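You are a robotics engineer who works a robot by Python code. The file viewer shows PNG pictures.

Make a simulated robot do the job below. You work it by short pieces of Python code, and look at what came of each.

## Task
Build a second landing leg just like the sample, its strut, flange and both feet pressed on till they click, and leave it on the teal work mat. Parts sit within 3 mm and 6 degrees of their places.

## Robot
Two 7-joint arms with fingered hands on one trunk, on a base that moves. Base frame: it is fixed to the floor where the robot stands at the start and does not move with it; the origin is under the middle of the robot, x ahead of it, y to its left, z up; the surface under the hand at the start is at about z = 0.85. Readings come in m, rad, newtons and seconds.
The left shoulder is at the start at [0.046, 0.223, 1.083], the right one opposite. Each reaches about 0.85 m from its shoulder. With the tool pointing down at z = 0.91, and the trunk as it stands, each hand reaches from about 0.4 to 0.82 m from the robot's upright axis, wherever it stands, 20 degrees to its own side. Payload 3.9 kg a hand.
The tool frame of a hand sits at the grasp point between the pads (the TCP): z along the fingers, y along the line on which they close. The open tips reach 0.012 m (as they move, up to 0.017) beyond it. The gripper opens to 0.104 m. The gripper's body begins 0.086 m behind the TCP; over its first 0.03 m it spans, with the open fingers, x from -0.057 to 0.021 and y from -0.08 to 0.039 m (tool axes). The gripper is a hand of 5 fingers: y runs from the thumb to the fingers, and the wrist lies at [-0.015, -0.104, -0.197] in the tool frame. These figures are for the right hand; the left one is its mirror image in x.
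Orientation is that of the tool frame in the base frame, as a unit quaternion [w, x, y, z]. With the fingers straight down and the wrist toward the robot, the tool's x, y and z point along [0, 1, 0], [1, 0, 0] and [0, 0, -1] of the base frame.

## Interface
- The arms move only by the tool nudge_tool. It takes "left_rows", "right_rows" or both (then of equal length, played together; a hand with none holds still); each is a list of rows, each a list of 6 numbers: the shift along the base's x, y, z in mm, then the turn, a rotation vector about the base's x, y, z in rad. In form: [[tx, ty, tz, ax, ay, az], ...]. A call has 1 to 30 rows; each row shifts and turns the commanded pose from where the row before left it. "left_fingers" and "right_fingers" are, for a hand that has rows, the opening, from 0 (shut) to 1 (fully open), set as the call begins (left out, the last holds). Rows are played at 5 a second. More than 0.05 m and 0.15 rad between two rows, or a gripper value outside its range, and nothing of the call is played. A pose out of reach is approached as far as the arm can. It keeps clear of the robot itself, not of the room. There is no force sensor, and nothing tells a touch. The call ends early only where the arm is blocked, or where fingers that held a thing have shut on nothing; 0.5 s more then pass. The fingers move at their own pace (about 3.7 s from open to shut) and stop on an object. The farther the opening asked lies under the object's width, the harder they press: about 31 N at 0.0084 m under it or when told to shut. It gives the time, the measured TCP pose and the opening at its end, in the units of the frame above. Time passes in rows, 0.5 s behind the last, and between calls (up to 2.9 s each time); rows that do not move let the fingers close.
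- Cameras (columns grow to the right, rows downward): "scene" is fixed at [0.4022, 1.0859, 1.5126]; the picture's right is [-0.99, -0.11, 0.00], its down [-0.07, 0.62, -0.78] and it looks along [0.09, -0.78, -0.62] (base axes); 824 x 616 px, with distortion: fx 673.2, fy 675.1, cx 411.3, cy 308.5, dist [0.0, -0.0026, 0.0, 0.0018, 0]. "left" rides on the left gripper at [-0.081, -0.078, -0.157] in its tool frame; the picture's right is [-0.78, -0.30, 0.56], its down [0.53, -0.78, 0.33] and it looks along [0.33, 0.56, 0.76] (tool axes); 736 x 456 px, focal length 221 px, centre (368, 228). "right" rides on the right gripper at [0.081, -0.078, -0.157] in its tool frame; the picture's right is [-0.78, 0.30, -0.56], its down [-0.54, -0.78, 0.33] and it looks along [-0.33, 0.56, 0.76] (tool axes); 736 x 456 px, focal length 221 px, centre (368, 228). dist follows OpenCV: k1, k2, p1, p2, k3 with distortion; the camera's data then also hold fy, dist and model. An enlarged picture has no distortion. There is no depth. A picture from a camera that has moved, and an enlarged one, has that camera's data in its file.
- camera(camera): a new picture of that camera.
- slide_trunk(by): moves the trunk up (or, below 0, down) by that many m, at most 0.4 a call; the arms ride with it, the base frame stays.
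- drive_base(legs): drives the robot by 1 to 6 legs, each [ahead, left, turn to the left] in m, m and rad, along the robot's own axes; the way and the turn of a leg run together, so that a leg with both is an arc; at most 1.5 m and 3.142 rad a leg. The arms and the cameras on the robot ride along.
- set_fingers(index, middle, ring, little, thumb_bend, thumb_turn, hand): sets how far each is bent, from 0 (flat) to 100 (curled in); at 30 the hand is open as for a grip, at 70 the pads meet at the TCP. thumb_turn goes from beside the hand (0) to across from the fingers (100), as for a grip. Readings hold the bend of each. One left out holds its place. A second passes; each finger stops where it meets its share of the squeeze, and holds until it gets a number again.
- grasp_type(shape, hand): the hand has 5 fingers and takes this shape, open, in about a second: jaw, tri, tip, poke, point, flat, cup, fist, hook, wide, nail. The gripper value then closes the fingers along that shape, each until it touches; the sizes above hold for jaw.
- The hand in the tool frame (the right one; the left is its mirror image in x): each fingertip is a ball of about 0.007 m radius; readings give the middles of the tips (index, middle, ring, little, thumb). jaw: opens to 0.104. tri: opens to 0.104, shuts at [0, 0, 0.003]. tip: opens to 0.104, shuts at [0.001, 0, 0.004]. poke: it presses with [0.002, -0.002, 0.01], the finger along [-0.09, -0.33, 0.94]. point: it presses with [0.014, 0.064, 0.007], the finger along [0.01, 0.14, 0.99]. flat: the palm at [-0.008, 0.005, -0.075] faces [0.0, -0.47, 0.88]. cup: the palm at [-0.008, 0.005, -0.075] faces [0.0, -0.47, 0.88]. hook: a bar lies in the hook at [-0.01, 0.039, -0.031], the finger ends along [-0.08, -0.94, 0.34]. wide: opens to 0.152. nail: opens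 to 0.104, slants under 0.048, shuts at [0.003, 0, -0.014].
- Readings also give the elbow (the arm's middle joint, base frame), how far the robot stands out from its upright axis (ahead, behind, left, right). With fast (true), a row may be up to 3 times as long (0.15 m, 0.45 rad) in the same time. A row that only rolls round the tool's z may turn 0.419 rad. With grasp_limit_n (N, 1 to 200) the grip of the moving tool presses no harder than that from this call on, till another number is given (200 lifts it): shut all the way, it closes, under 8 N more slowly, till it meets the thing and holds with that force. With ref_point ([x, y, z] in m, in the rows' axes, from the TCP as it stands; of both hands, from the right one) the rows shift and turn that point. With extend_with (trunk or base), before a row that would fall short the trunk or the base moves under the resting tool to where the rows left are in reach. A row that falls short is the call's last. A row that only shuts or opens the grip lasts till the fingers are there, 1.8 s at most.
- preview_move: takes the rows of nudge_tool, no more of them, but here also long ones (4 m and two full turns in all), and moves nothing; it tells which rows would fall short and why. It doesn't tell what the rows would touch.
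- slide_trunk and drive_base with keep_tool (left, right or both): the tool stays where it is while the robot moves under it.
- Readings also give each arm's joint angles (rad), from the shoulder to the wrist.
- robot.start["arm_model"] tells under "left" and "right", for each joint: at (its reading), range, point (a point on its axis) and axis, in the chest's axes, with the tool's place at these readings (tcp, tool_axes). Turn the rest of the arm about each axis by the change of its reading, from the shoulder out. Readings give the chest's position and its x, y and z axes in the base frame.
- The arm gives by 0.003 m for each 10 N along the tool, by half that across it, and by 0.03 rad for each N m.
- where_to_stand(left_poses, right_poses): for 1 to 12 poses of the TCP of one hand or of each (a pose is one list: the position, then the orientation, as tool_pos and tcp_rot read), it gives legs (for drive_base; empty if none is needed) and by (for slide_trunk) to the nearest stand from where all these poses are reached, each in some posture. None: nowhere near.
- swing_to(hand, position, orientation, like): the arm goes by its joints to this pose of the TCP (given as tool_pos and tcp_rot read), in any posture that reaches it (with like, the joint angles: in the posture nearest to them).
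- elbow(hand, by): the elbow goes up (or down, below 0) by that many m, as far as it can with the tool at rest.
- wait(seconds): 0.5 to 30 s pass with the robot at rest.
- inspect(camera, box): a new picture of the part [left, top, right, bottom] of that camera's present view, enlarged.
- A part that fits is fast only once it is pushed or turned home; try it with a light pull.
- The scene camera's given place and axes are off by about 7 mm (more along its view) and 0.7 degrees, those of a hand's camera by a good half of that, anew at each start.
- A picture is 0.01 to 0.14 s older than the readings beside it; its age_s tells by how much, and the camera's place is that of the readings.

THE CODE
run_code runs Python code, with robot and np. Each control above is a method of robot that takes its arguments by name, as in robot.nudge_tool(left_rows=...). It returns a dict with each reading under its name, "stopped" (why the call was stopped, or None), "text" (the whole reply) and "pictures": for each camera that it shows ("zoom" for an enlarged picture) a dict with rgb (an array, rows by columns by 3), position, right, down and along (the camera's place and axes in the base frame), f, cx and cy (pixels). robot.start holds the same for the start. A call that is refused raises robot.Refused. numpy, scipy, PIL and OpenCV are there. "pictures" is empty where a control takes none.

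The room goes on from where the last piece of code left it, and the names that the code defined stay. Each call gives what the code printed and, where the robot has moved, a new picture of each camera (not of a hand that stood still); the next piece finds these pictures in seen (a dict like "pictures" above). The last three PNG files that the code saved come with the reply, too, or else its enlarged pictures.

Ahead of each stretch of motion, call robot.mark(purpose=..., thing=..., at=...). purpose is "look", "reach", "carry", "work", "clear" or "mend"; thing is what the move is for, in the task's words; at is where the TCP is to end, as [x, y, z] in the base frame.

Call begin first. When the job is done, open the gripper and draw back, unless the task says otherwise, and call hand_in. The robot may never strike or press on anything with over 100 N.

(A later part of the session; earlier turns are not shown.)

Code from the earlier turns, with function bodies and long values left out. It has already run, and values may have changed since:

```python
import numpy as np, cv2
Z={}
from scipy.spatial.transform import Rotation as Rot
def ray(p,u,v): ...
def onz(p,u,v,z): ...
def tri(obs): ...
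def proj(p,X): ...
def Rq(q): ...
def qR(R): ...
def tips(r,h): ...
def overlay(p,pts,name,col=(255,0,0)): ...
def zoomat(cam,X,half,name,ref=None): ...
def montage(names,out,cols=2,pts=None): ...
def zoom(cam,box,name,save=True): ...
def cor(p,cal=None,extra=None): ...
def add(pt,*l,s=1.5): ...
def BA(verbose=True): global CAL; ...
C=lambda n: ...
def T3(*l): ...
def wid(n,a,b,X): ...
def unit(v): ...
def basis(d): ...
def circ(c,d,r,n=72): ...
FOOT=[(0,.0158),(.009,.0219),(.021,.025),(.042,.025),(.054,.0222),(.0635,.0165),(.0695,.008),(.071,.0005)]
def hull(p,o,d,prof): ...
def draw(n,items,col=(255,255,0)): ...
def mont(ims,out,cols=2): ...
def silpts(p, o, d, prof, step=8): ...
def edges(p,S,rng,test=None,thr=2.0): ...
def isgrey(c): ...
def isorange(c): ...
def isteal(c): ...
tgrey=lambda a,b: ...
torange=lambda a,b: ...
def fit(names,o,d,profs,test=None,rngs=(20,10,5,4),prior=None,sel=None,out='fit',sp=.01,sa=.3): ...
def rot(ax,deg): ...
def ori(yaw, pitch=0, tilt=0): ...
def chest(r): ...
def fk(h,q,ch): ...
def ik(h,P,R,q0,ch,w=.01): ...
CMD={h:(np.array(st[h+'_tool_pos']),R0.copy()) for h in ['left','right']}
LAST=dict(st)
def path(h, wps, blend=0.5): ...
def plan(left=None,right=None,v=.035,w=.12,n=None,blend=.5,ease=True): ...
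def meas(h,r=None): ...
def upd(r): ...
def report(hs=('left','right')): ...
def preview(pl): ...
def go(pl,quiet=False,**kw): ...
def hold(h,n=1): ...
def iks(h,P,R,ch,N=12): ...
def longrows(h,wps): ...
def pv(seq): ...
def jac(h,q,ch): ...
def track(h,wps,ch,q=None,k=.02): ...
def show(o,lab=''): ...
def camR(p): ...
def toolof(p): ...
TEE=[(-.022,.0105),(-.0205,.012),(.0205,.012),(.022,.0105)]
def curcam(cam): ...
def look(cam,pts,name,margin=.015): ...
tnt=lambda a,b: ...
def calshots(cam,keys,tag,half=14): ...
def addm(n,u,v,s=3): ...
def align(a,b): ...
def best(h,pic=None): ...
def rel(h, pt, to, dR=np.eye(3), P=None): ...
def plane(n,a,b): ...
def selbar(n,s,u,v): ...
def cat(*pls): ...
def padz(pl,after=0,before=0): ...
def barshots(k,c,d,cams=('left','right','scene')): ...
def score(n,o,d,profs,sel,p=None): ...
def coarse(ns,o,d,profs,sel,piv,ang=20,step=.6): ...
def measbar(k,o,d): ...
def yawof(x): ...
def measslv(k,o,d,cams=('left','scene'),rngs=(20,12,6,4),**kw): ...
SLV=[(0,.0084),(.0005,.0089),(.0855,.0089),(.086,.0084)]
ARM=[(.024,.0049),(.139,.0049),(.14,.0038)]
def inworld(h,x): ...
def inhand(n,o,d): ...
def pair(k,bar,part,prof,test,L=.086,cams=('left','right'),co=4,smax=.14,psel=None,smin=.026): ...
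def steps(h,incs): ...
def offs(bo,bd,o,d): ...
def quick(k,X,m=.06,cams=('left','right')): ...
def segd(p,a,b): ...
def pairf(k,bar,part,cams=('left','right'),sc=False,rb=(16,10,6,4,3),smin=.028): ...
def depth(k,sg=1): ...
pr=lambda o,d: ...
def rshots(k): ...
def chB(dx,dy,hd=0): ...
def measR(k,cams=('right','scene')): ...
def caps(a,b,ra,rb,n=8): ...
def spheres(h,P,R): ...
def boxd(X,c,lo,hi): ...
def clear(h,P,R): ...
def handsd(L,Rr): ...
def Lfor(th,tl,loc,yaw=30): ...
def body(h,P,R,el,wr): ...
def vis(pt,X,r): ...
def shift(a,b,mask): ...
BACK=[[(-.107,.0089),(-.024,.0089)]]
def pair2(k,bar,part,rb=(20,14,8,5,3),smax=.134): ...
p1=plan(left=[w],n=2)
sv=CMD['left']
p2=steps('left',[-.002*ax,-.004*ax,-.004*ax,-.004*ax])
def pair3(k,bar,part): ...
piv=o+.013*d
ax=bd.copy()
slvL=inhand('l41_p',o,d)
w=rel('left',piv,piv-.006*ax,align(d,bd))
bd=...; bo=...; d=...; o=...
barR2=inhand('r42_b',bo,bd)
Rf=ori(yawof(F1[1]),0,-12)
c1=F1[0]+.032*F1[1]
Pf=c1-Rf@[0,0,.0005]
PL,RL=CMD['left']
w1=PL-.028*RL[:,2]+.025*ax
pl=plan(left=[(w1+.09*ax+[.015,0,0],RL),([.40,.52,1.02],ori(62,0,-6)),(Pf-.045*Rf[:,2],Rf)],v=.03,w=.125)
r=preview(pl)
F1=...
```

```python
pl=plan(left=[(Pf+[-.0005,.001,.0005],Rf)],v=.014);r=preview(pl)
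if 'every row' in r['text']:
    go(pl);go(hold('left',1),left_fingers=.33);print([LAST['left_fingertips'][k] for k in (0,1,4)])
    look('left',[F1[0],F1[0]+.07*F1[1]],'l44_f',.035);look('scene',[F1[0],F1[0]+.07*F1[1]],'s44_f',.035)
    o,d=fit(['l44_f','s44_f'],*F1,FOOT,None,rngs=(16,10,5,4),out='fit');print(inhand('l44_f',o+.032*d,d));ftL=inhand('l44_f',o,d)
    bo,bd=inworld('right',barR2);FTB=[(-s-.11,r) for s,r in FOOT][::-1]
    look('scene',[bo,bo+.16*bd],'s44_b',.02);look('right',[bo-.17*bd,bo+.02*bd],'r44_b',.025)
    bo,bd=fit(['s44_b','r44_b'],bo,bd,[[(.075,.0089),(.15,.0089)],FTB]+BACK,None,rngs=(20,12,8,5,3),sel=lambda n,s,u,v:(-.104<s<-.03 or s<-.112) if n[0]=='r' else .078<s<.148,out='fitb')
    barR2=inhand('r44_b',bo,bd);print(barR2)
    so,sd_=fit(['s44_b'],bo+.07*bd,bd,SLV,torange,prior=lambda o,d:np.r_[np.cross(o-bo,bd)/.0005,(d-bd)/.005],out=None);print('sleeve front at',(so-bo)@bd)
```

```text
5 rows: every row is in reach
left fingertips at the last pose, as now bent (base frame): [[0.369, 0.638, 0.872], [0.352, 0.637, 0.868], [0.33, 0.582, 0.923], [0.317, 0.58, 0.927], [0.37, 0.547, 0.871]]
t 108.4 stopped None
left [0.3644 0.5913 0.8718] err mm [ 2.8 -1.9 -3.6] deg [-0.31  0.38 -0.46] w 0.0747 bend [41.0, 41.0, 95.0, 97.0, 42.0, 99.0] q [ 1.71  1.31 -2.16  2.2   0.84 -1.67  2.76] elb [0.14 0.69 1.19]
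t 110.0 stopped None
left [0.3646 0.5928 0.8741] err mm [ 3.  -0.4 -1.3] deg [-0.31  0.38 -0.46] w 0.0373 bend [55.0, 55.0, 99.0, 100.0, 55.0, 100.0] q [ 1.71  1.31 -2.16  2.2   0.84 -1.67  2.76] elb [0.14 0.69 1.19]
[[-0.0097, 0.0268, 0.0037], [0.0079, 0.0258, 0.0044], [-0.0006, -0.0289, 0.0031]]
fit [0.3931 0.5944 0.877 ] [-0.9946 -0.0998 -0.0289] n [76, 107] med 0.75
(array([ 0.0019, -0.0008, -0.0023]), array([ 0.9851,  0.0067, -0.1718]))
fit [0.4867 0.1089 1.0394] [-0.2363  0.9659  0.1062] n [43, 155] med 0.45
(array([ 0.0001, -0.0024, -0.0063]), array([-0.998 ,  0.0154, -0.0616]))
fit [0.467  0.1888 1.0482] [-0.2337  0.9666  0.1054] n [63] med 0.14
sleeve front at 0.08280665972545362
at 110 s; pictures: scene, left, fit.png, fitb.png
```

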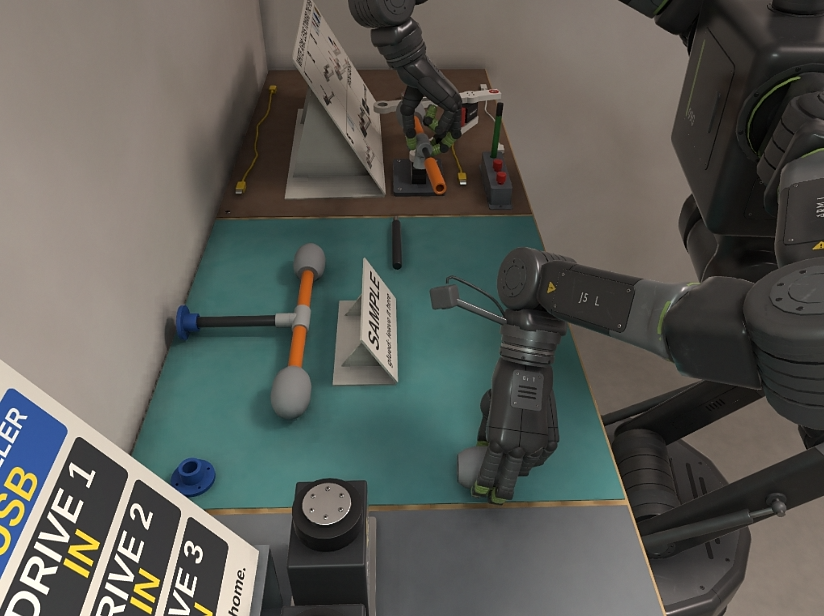

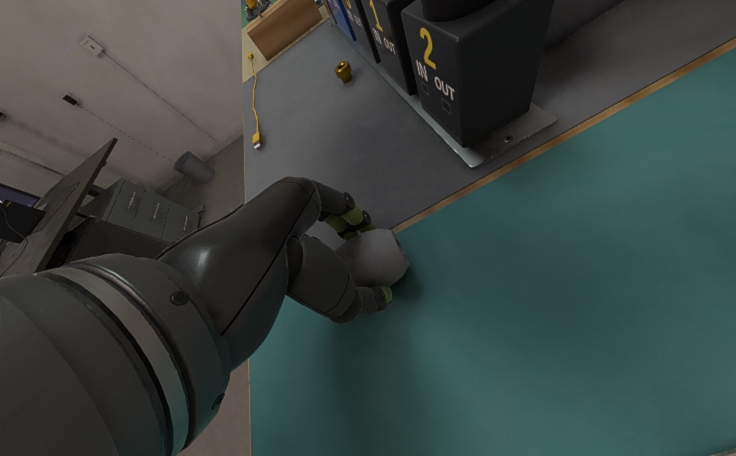

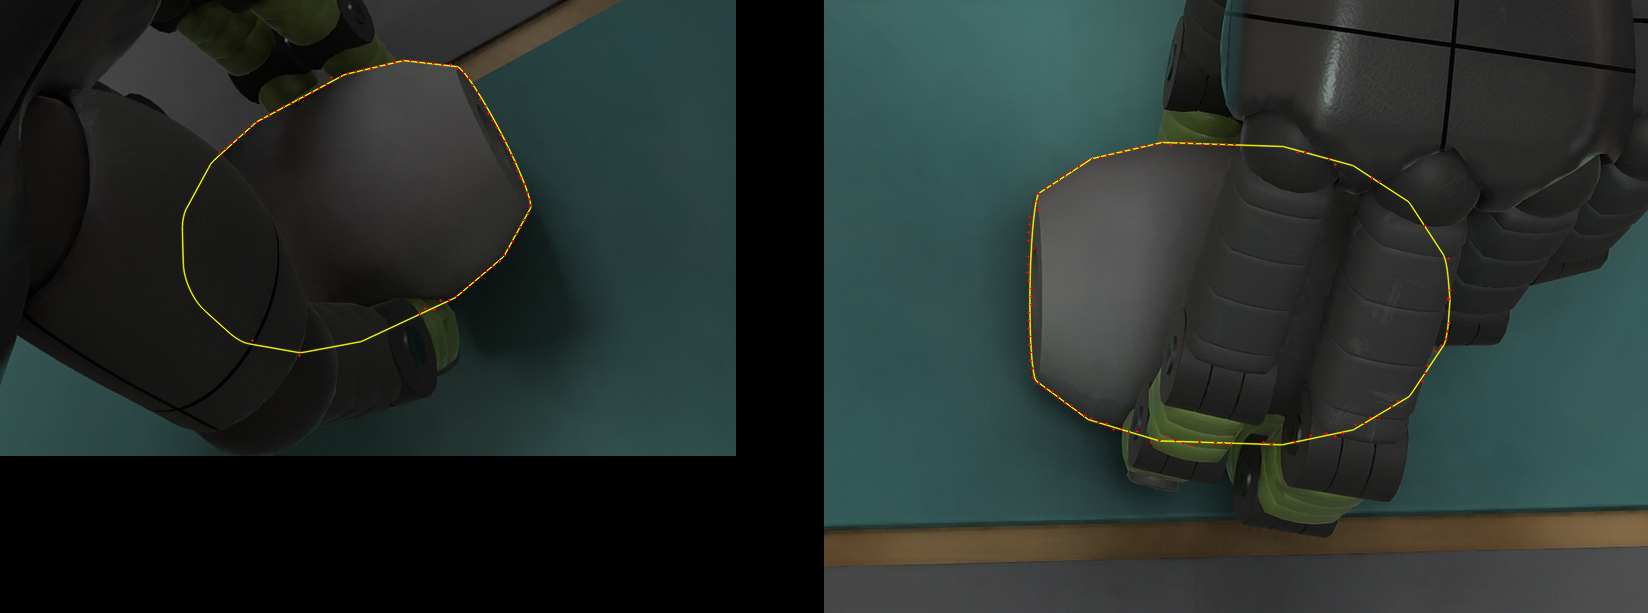

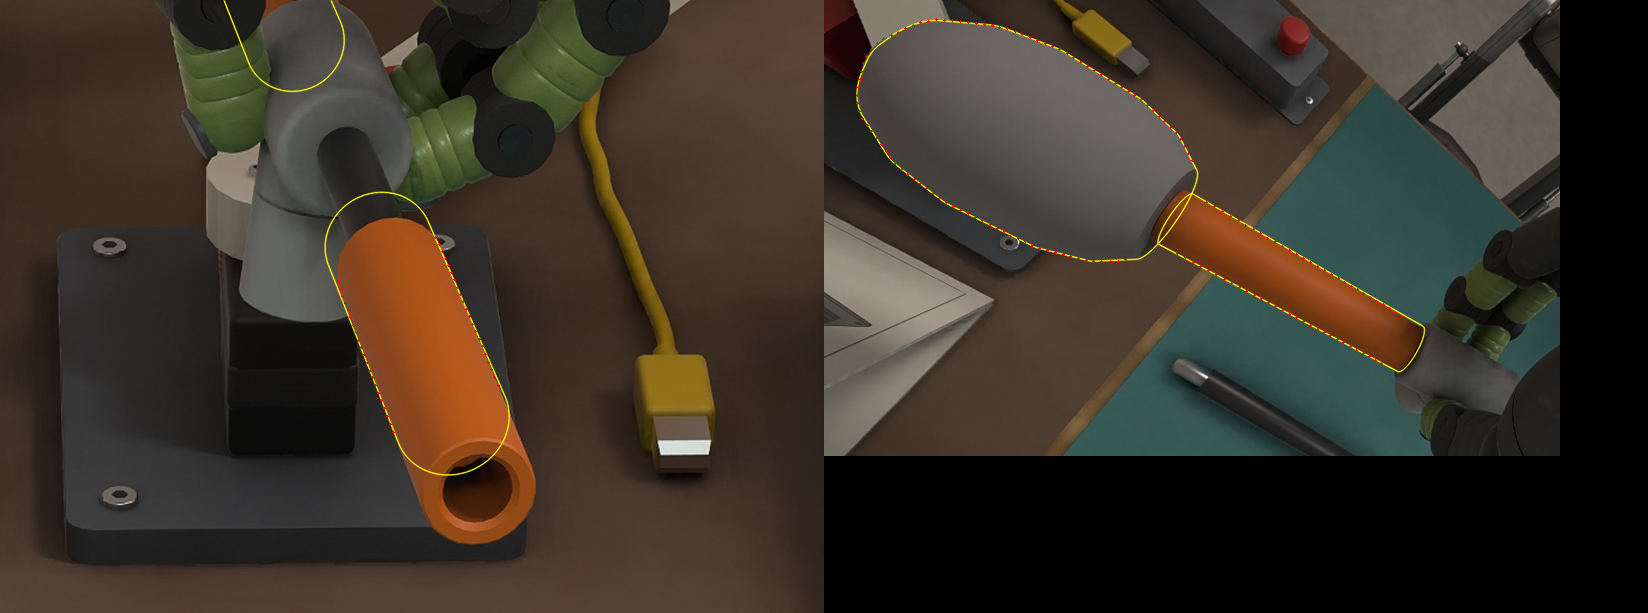

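```python
barR2=(np.array([-.0008,-.0005,-.001]),unit([-.9988,.017,-.042]));bo,bd=inworld('right',barR2);a3=bd
RLi=Lfor(5,-10,ftL[1],12);Pi=bo+.171*bd-RLi@ftL[0]-[.002,0,0]
robot.mark(purpose='carry',thing='foot',at=(Pi-.061*bd).tolist())
PL,RL=CMD['left']
pl=plan(left=[(PL-.06*RL[:,2],RL),([.41,.46,1.03],ori(42,2,-10)),(Pi+.03*bd,RLi),(Pi,RLi)],v=.028,w=.125)
r=preview(pl)
def pair4(k,slv,part,rs=(30,24,16,10,6,4)):
    so,sd=slv;o,d=part
    look('left',[so+.03*sd,o+.04*d],'l%s_p'%k,.028);look('scene',[so,o+.07*d],'s%s_p'%k,.03)
    ns=['l%s_p'%k,'s%s_p'%k]
    o,d=fit(ns,o,d,FOOT,None,rngs=(24,16,10,6,4,3),out='fitp',sel=lambda n,s,u,v:s<.04 if n[0]=='l' else True)
    H={n:hull(C(n),o,d,FOOT) for n in ns}
    so,sd=fit(ns,so,sd,SLV,torange,rngs=rs,out='fitb',sel=lambda n,s,u,v:cv2.pointPolygonTest(H[n],(float(u),float(v)),True)<-8)
    e=so+.086*sd;gap=(o-e)@sd;off=o-gap*sd-e
    print('gap %.1f'%(gap*1000),'offset',(off*1000).round(2),'angle',np.degrees(np.cross(d,sd)).round(2),'part in L',*inhand(ns[0],o,d))
    return so,sd,o,d
if 'every row' in r['text']:
    go(pl);so,sd,o,d=pair4(45,(bo+.07*bd,bd),inworld('left',ftL))
```

```text
17 rows: every row is in reach
left fingertips at the last pose, as now bent (base frame): [[0.467, 0.301, 1.051], [0.462, 0.317, 1.05], [0.419, 0.33, 1.11], [0.416, 0.341, 1.115], [0.41, 0.297, 1.047]]
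t 113.9 stopped None
left [0.4407 0.3035 1.0534] err mm [ 5.7 -0.7  0.1] deg [ 0.07  0.37 -0.4 ] w 0.0395 bend [55.0, 55.0, 100.0, 100.0, 55.0, 100.0] q [ 2.01  0.79 -1.82  2.32  1.08 -1.49  1.82] elb [0.27 0.6  1.28]
fit [0.4459 0.274  1.0519] [-0.2382  0.9651  0.1089] n [60, 88] med 0.3
fit [0.4688 0.1778 1.0415] [-0.2187  0.972   0.0855] n [116, 9] med 0.15
gap 13.4 offset [-1.12 -0.42  1.9 ] angle [-1.34 -0.2  -1.17] part in L [-0.0296 -0.0016  0.0031] [ 0.9819  0.0018 -0.1894]
at 114 s; pictures: scene, left, fitp.png, fitb.png
```

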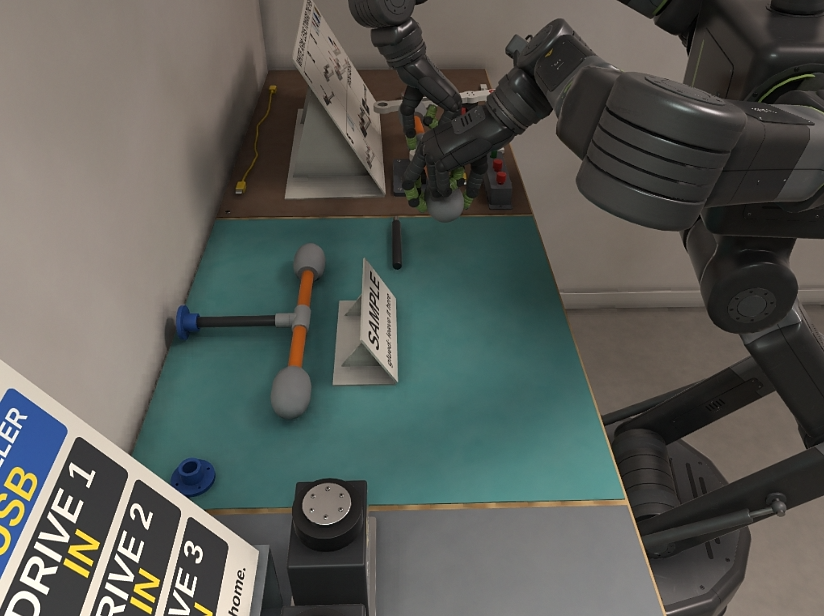

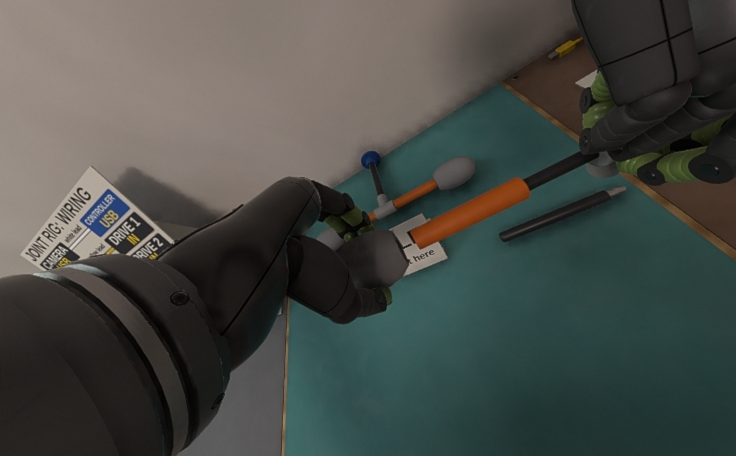

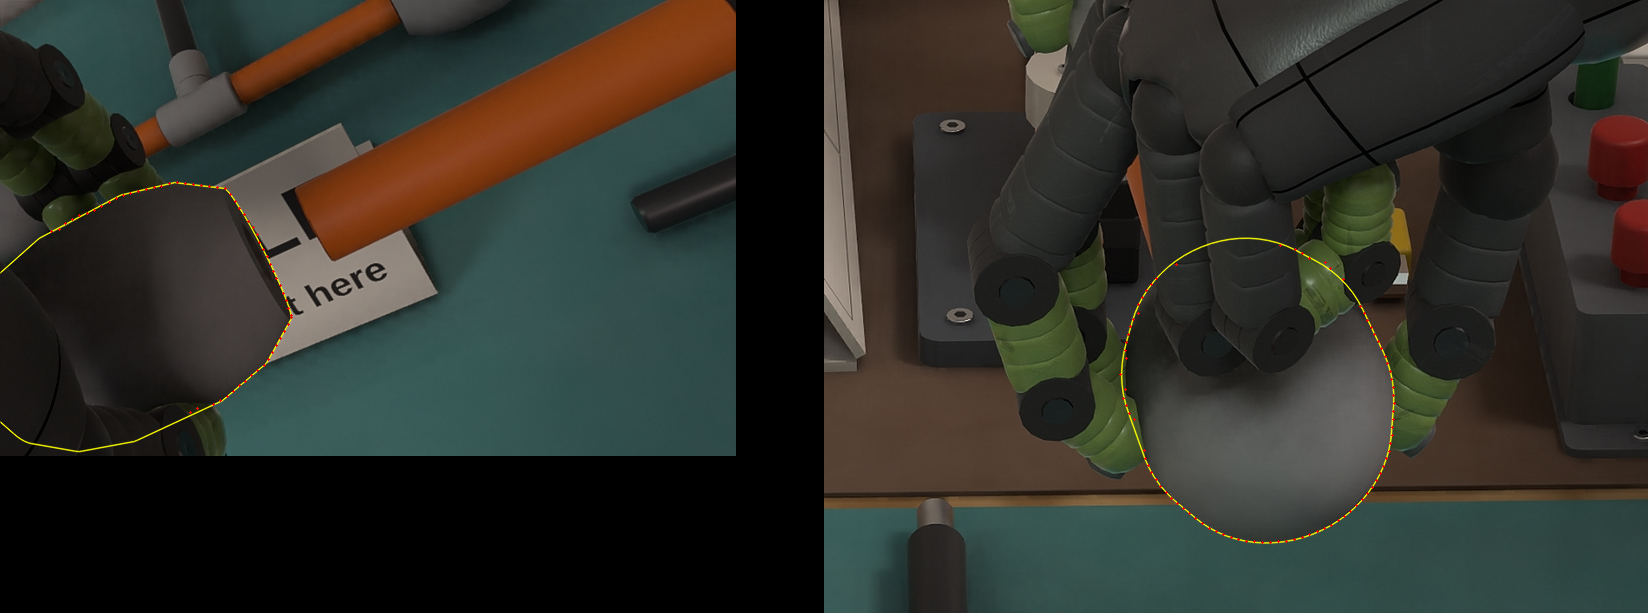

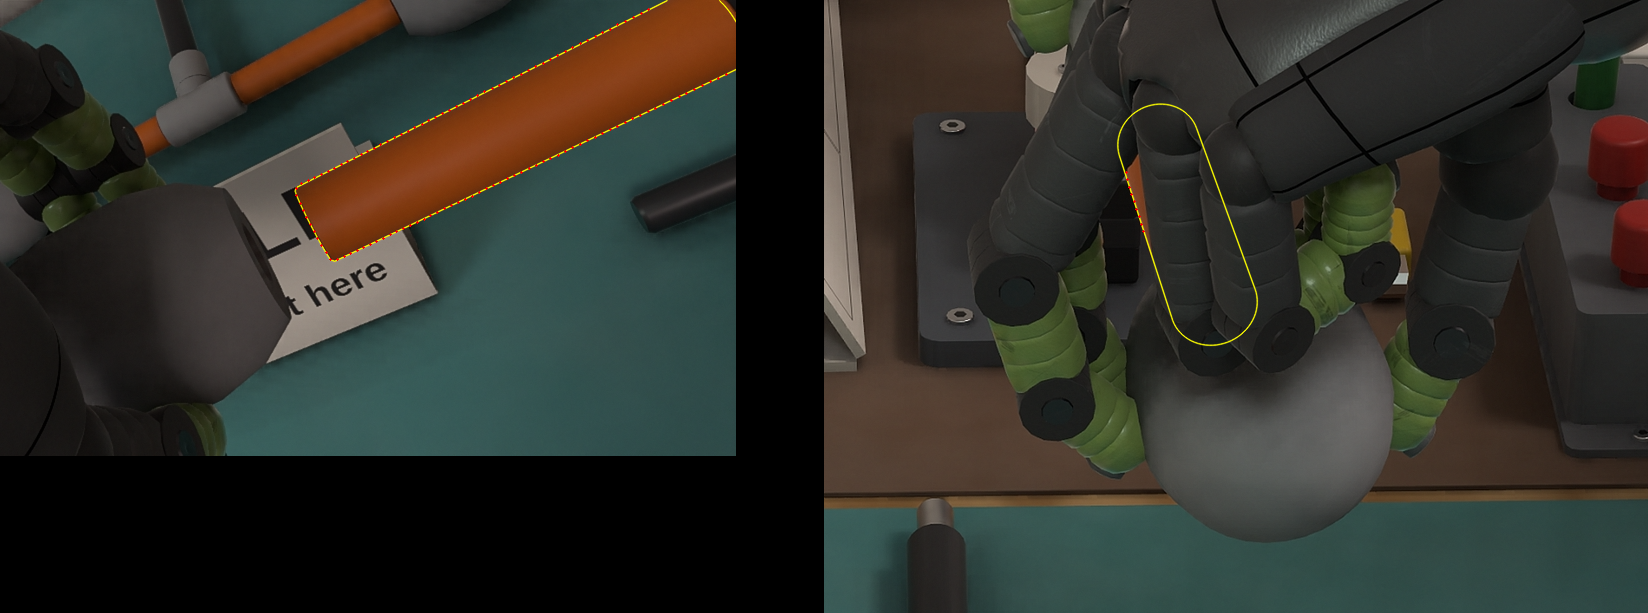

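```python
so,sd=fit(['l45_p','s44_b'],so,sd,SLV,torange,rngs=(10,6,4),out=None)
ftL=inhand('l45_p',o,d);bo=inworld('right',barR2)[0];e=so+.086*sd;bd=unit(e-bo);print('sleeve end s',(e-bo)@bd,'bar dir',bd,'foot off',(o-e-((o-e)@bd)*bd)*1000)
ax=bd.copy()
w=rel('left',o,e+.002*ax,align(d,ax))
robot.mark(purpose='work',thing='foot',at=(w[0]-.049*ax).tolist())
go(plan(left=[w,(w[0]-((e-bo)@bd+.002-.1425)*ax,w[1])],v=.005,w=.02,blend=.2));report(['right'])
so,sd,o,d=pair4(46,(bo+.0565*bd,bd),inworld('left',ftL));print('face s',(o-bo)@bd,'off line',(o-bo-((o-bo)@bd)*bd)*1000)
```

```text
fit [0.4679 0.1774 1.0431] [-0.2283  0.9682  0.1026] n [116, 54] med 0.35
sleeve end s 0.15592072241361954 bar dir [-0.2282  0.969   0.0942] foot off [ 0.7459  0.3009 -1.2881]
t 115.7 stopped None
left [0.4433 0.2777 1.0517] err mm [ 2.7 -0.3  0. ] deg [ 0.38  0.34 -0.23] w 0.0395 bend [55.0, 55.0, 100.0, 100.0, 57.0, 100.0] q [ 1.99  0.71 -1.8   2.29  1.08 -1.5   1.87] elb [0.28 0.58 1.28]
t 115.7 stopped None
right [0.4839 0.1086 1.0359] err mm [-1.1 -1.4  0.9] deg [ 0.1   0.03 -0.22] w 0.0166 bend [64.0, 64.0, 100.0, 100.0, 62.0, 100.0] q [ 2.04  0.13 -2.12  1.21 -0.67  1.64  0.62] elb [ 0.34 -0.09  1.32]
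fit [0.4483 0.2491 1.0501] [-0.2111  0.9711  0.1114] n [61, 92] med 0.38
fit [0.47   0.1734 1.0412] [-0.2201  0.9717  0.0864] n [96, 19] med 0.47
gap -6.8 offset [-4.23 -1.14  2.07] angle [-1.39 -0.36  0.49] part in L [-0.0288 -0.0014  0.0044] [ 0.9799  0.0214 -0.1985]
face s 0.14455668227558915 off line [-2.5056 -0.5208 -0.713 ]
at 116 s; pictures: scene, left, fitp.png, fitb.png
```

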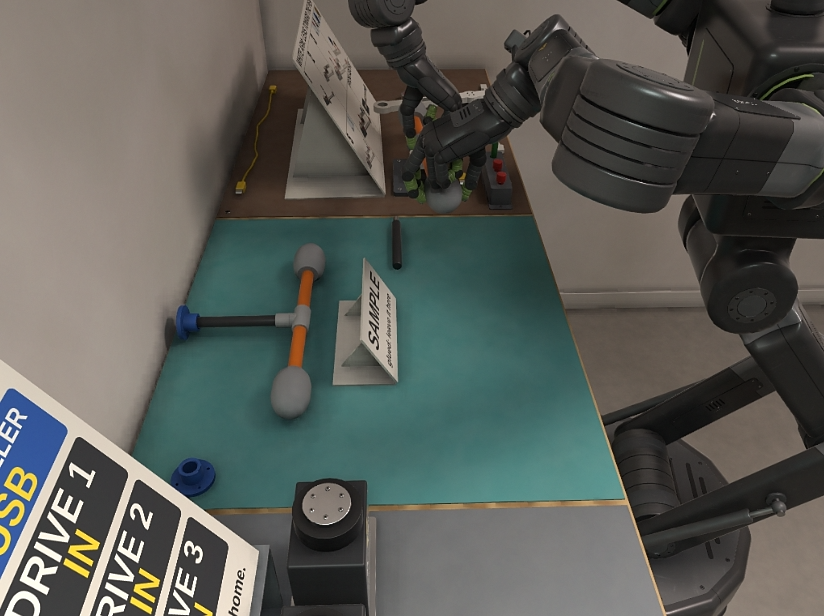

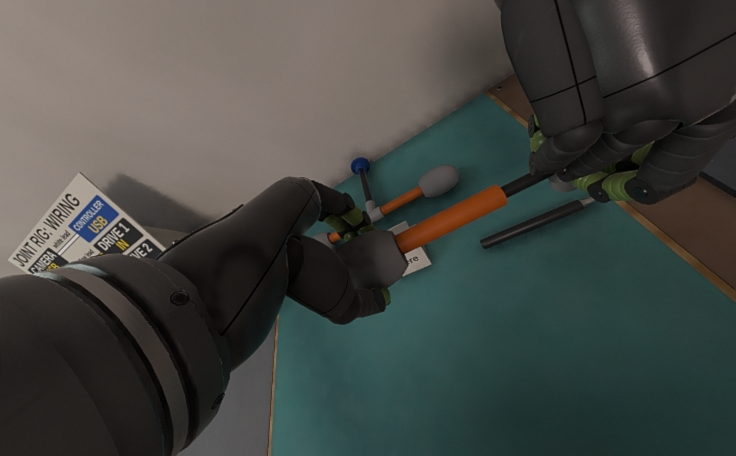

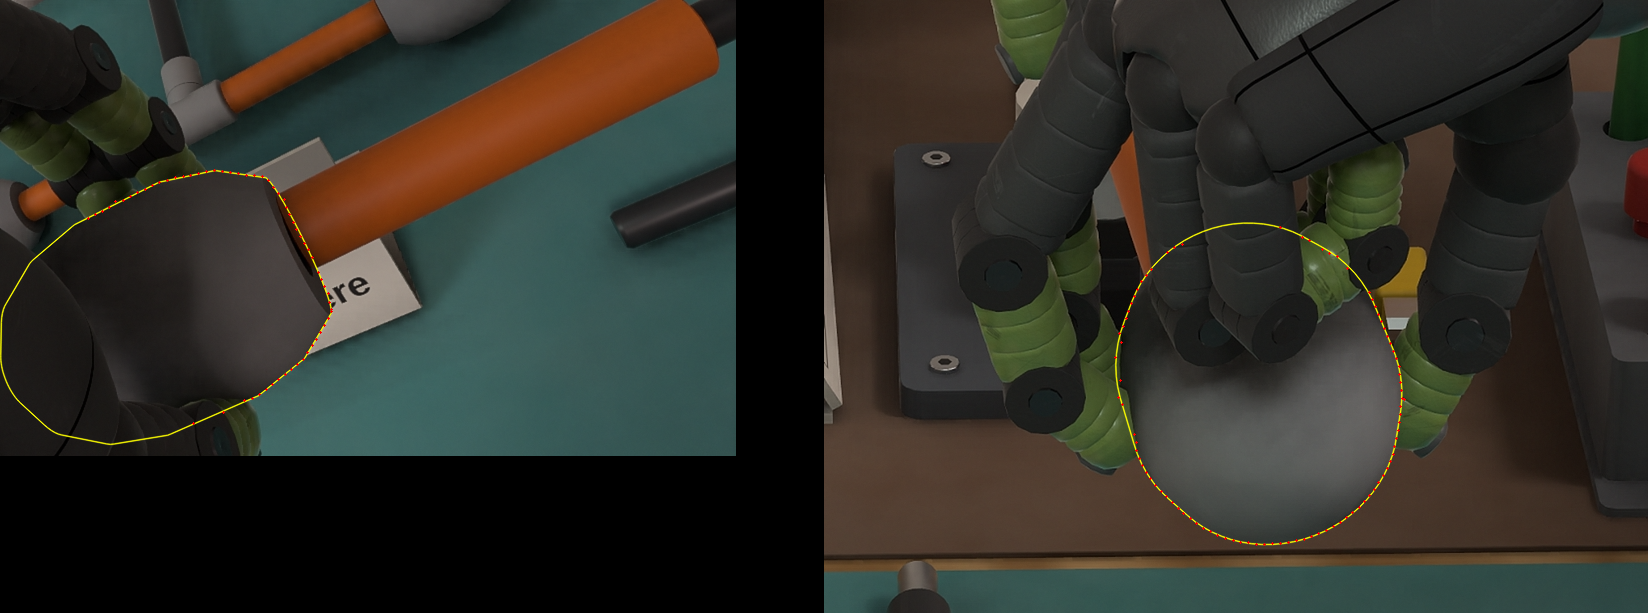

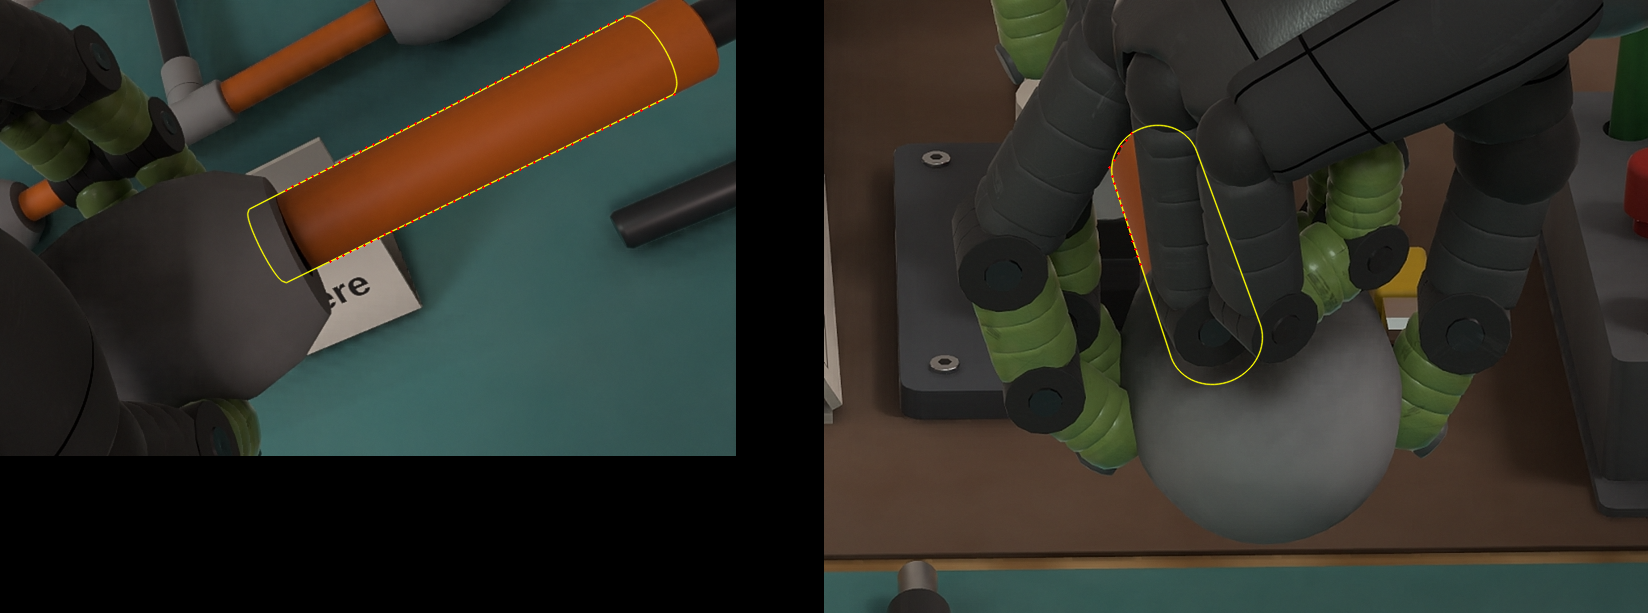

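```python
def slvat(k,o,d,bd):
    ns=['l%s_p'%k,'s%s_p'%k];H={n:hull(C(n),o,d,FOOT) for n in ns};s0=(o-bo)@bd-.086
    so,sd=fit(ns,bo+s0*bd,bd,SLV,torange,rngs=(20,12,6,4),out='fitb',sel=lambda n,s,u,v:cv2.pointPolygonTest(H[n],(float(u),float(v)),True)<-8,
       prior=lambda a,b:np.r_[((o-a)@b-.086)/.001,np.cross(bo-a,b)/.003])
    e=so+.086*sd;off=o-e-((o-e)@sd)*sd;print('off',(off*1000).round(2),'angle',np.degrees(np.cross(d,sd)).round(2));return so,sd,off
so,sd,off=slvat(46,o,d,bd);ftL=inhand('l46_p',o,d)
go(plan(left=[rel('left',o,o-.9*off-.002*ax,Rot.from_rotvec(.6*np.cross(d,sd)).as_matrix())],n=2))
so,sd,o,d=pair4(47,(bo+.056*bd,bd),inworld('left',ftL));print('face s',(o-bo)@bd)
so,sd,off=slvat(47,o,d,bd)
```

```text
fit [0.4714 0.1655 1.041 ] [-0.2123  0.9744  0.0737] n [115, 14] med 0.4
off [-4.63 -1.21  2.69] angle [-2.12 -0.46  0.03]
t 116.6 stopped None
left [0.4481 0.2754 1.0477] err mm [ 2.9 -1.8 -0.7] deg [ 0.14  0.2  -0.23] w 0.0387 bend [55.0, 55.0, 100.0, 100.0, 57.0, 100.0] q [ 1.97  0.73 -1.8   2.28  1.05 -1.47  1.87] elb [0.28 0.58 1.28]
fit [0.4528 0.2472 1.0494] [-0.1858  0.9824  0.0201] n [53, 96] med 0.56
fit [0.4715 0.164  1.0415] [-0.2118  0.9741  0.0793] n [108, 0] med 0.03
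gap -0.4 offset [-0.62 -0.22  1.05] angle [3.34 0.6  1.55] part in L [-0.0295 -0.0029  0.001 ] [ 0.9901  0.0441 -0.1329]
face s 0.14161515704617703
fit [0.4716 0.1635 1.0415] [-0.2124  0.9739  0.08  ] n [110, 0] med 0.05
off [-0.56 -0.2   0.95] angle [3.38 0.61 1.59]
at 117 s; pictures: scene, left, fitp.png, fitb.png
```

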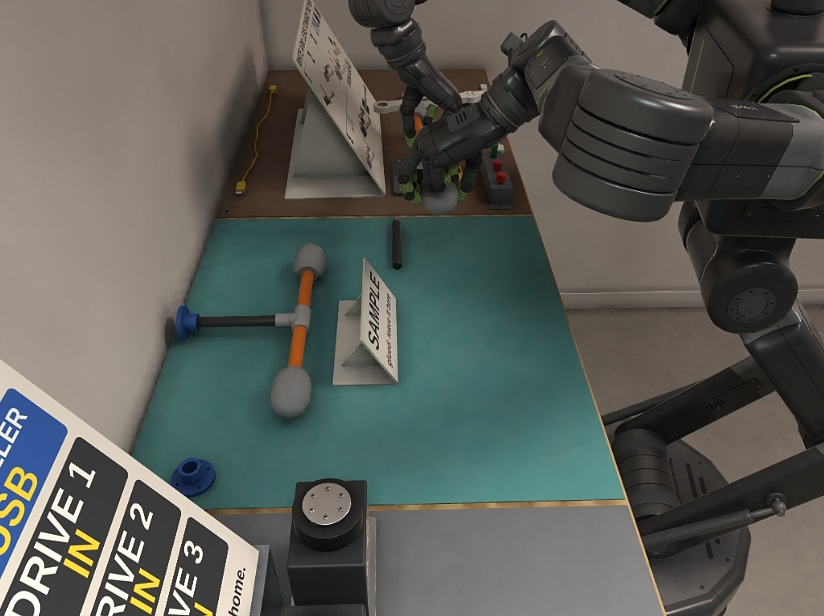

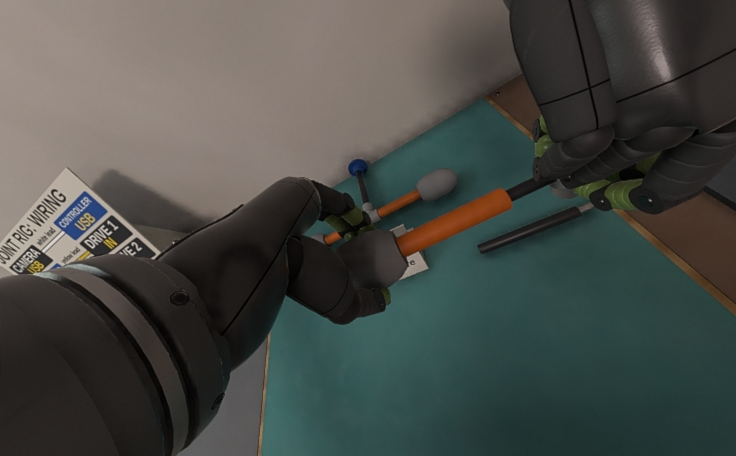

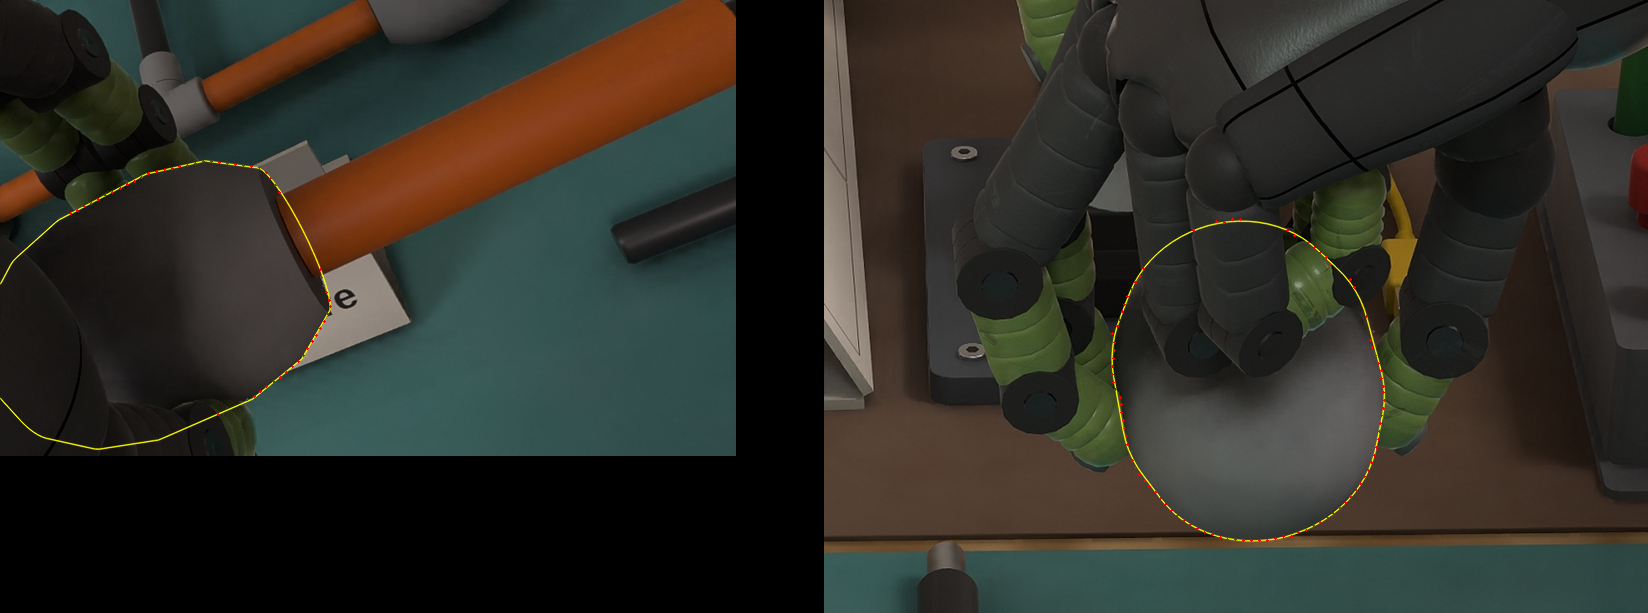

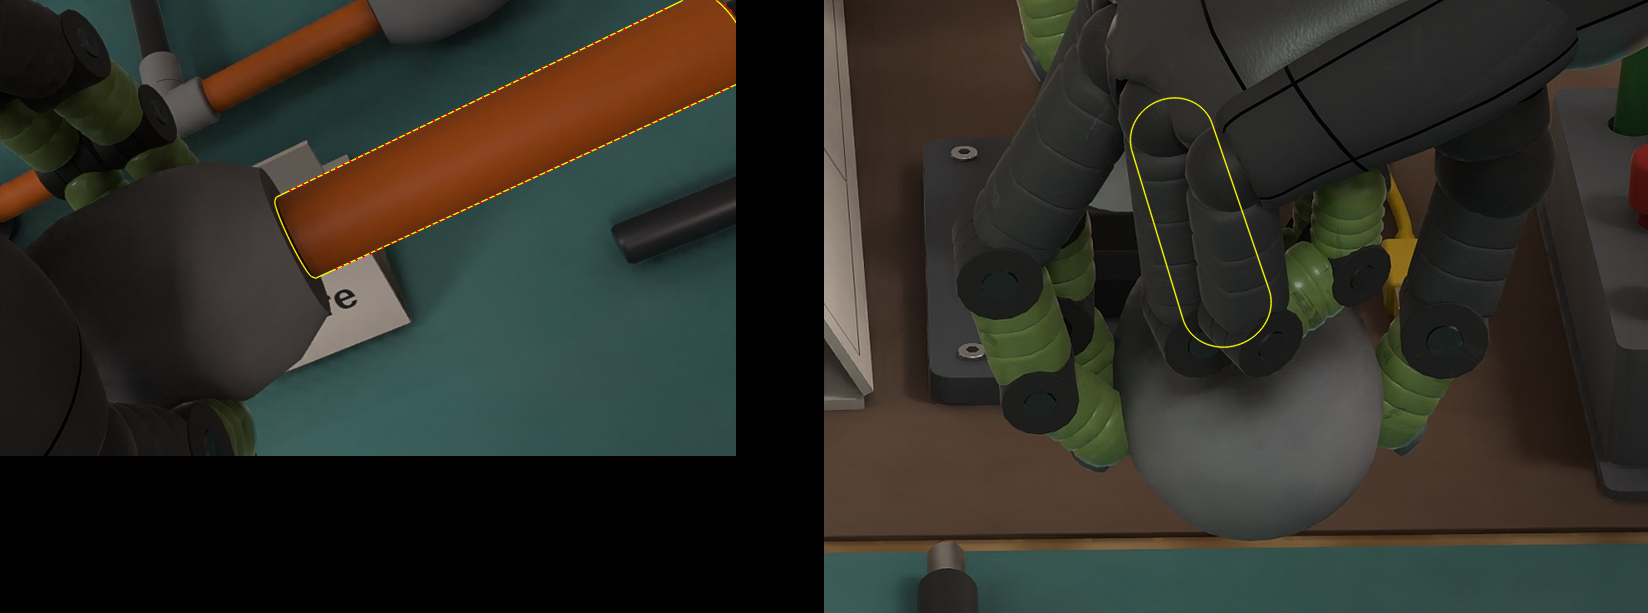

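```python
ftL=(np.array([-.0293,-.0016,.0034]),unit([.982,.01,-.188]))
print('sleeve end in L',inhand('l47_p',so+.086*sd,sd))
ax=sd.copy();bd=sd.copy()
go(steps('left',[-.002*ax,-.002*ax,-.004*ax,-.004*ax,-.004*ax]));report(['right'])
def depth2(k):
    P,R=meas('left');o,d=inworld('left',ftL);bo=inworld('right',barR2)[0];bd=unit(o-bo)
    n='l%s_b'%k;look('left',[bo-.02*bd,o+.02*d],n,.02);look('left',[o-.03*d,o+.045*d],'l%s_p'%k,.028)
    H=hull(C(n),o,d,FOOT)
    so,sd=fit([n],o-.086*bd,bd,SLV,torange,rngs=(24,14,8,4),out='fitb',sel=lambda n,s,u,v:cv2.pointPolygonTest(H,(float(u),float(v)),True)<-8)
    x=inhand(n,so+.086*sd,sd);print('sleeve end in L',*x,'s %.1f'%(1000*(so+.086*sd-bo)@sd))
    look('right',[bo-.17*bd,bo+.02*bd],'r%s_b'%k,.025)
    b2,d2=fit(['r%s_b'%k],bo,bd,[FTB,TEE]+BACK,None,rngs=(20,12,8,5,3),sel=lambda n,s,u,v:(-.104<s<-.03 or s<-.112 or -.0225<s<.01),out=None);print('bar in R',*inhand('r%s_b'%k,b2,d2))
    for h in('left','right'): print(h,'axial err %.1f'%((meas(h)[0]-CMD[h][0])@ax*1000),'%.1f'%((toolof(Z['%s%s_b'%(h[0],k)])[0]-CMD[h][0])@ax*1000))
    mont([np.clip(draw('l%s_p'%k,[(toolof(Z[n])[0]+toolof(Z[n])[1]@ftL[0],toolof(Z[n])[1]@ftL[1],FOOT)])*1.5,0,255).astype(np.uint8)],'m')
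    return so,sd
so,sd=depth2(48)
```

```text
sleeve end in L (array([-0.0295, -0.0024,  0.002 ]), array([ 0.9807,  0.0216, -0.1943]))
t 118.2 stopped None
left [0.4515 0.2646 1.0465] err mm [ 2.9  3.  -0.6] deg [ 0.23  0.13 -0.22] w 0.0386 bend [55.0, 55.0, 100.0, 100.0, 57.0, 100.0] q [ 1.96  0.68 -1.79  2.26  1.05 -1.49  1.89] elb [0.29 0.57 1.28]
t 118.2 stopped None
right [0.4857 0.1048 1.0349] err mm [ 0.7 -5.2 -0.1] deg [-0.29 -0.09 -0.35] w 0.0164 bend [64.0, 63.0, 100.0, 100.0, 63.0, 100.0] q [ 2.04  0.13 -2.13  1.21 -0.68  1.64  0.62] elb [ 0.34 -0.09  1.32]
fit [0.471  0.1533 1.0413] [-0.2603  0.9628  0.0723] n [79] med 0.03
sleeve end in L [-0.0269 -0.0086  0.0035] [ 0.9817 -0.0267 -0.1883] s 136.2
fit [0.4856 0.1039 1.0339] [-0.2632  0.9622  0.0702] n [175] med 0.31
bar in R [ 0.0012  0.0001 -0.0009] [-0.9981  0.049  -0.0373]
left axial err 2.3 2.5
right axial err -5.2 -5.0
at 118 s; pictures: scene, right, left, fitb.png, m.png
```

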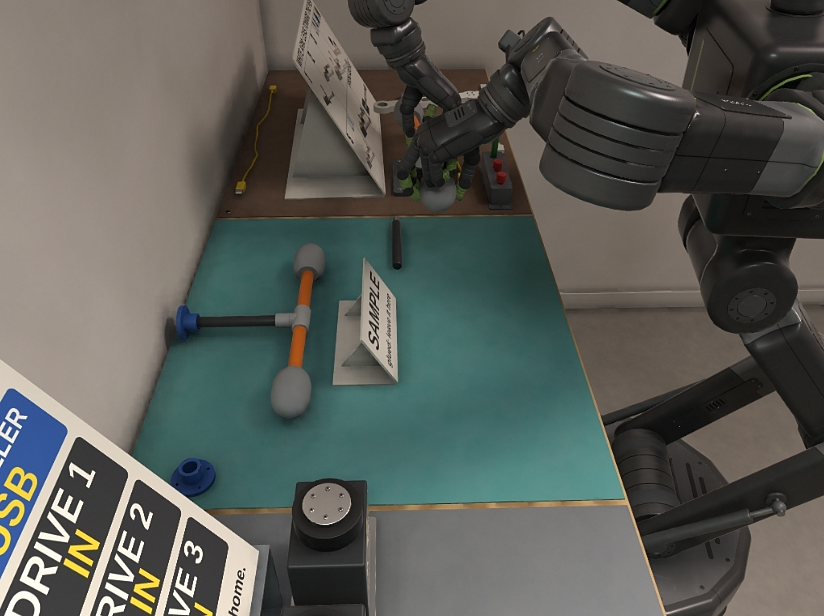

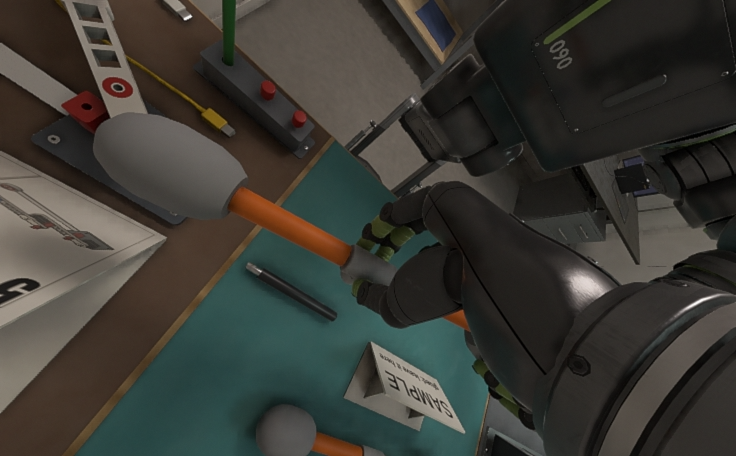

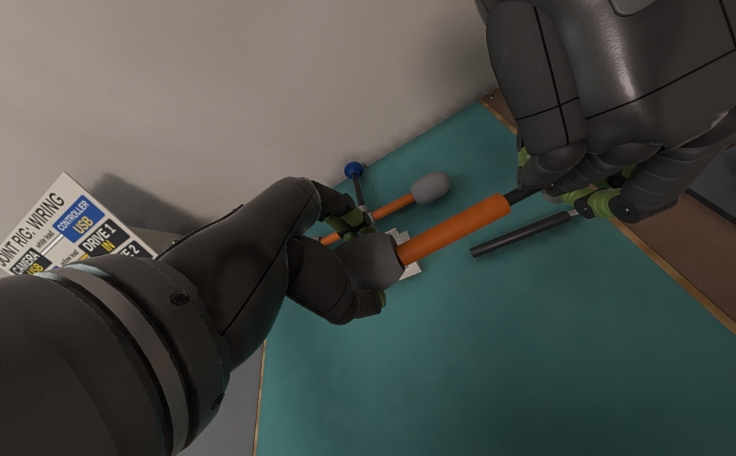

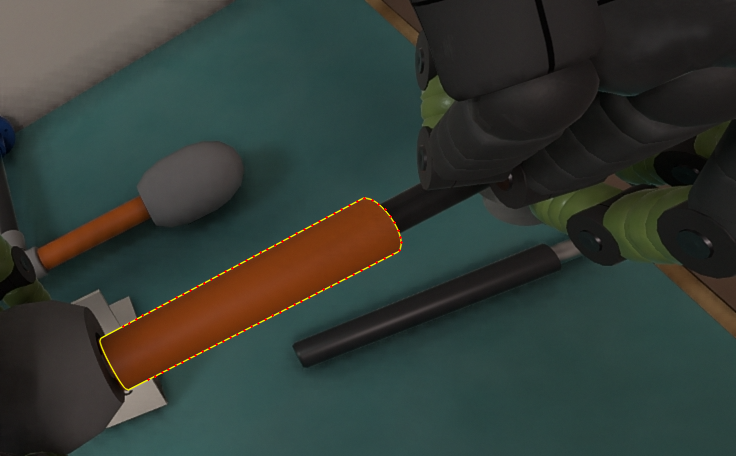

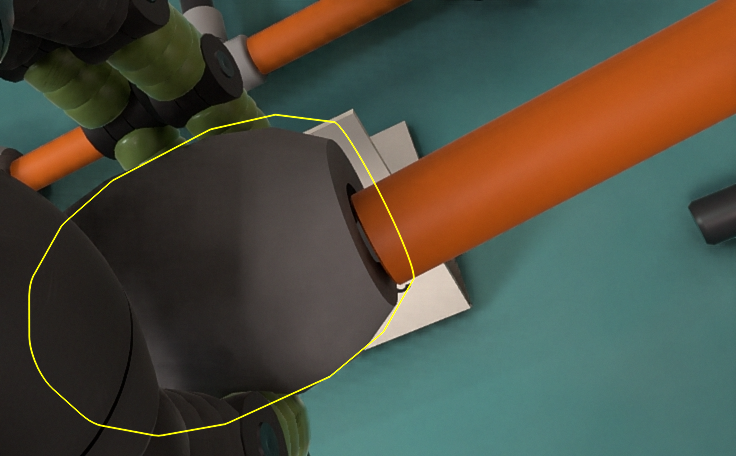

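```python
robot.mark(purpose='mend',thing='foot',at=(CMD['left'][0]+.017*ax).tolist())
go(steps('left',[.004*ax,.005*ax,.005*ax,.003*ax]));report(['right']);print([LAST['left_fingertips'][k] for k in (0,1,4)])
o,d=inworld('left',ftL)
look('left',[o-.035*d,o+.035*d],'l49_p',.027);look('left',[o-.01*d,o],'l49_z',.018);look('scene',[o-.08*d,o+.07*d],'s49_p',.03);look('left',[o-.09*d,o],'l49_b',.015)
mont([np.clip(Z[n]['rgb']*1.6,0,255).astype(np.uint8) for n in('l49_p','l49_z','s49_p','l49_b')],'m')
```

```text
t 119.5 stopped None
left [0.4476 0.278  1.0485] err mm [ 2.6 -0.2  0. ] deg [ 0.06  0.11 -0.14] w 0.0388 bend [54.0, 56.0, 100.0, 100.0, 55.0, 99.0] q [ 1.98  0.73 -1.81  2.28  1.05 -1.47  1.88] elb [0.28 0.58 1.28]
t 119.5 stopped None
right [0.4841 0.1084 1.036 ] err mm [-0.9 -1.6  1. ] deg [ 0.11  0.03 -0.38] w 0.0171 bend [64.0, 63.0, 100.0, 100.0, 63.0, 100.0] q [ 2.04  0.13 -2.12  1.21 -0.67  1.63  0.62] elb [ 0.34 -0.09  1.31]
[[-0.009, 0.0263, 0.0041], [0.0082, 0.0263, 0.0041], [-0.0032, -0.0306, 0.0022]]
at 120 s; pictures: scene, right, left, m.png
```

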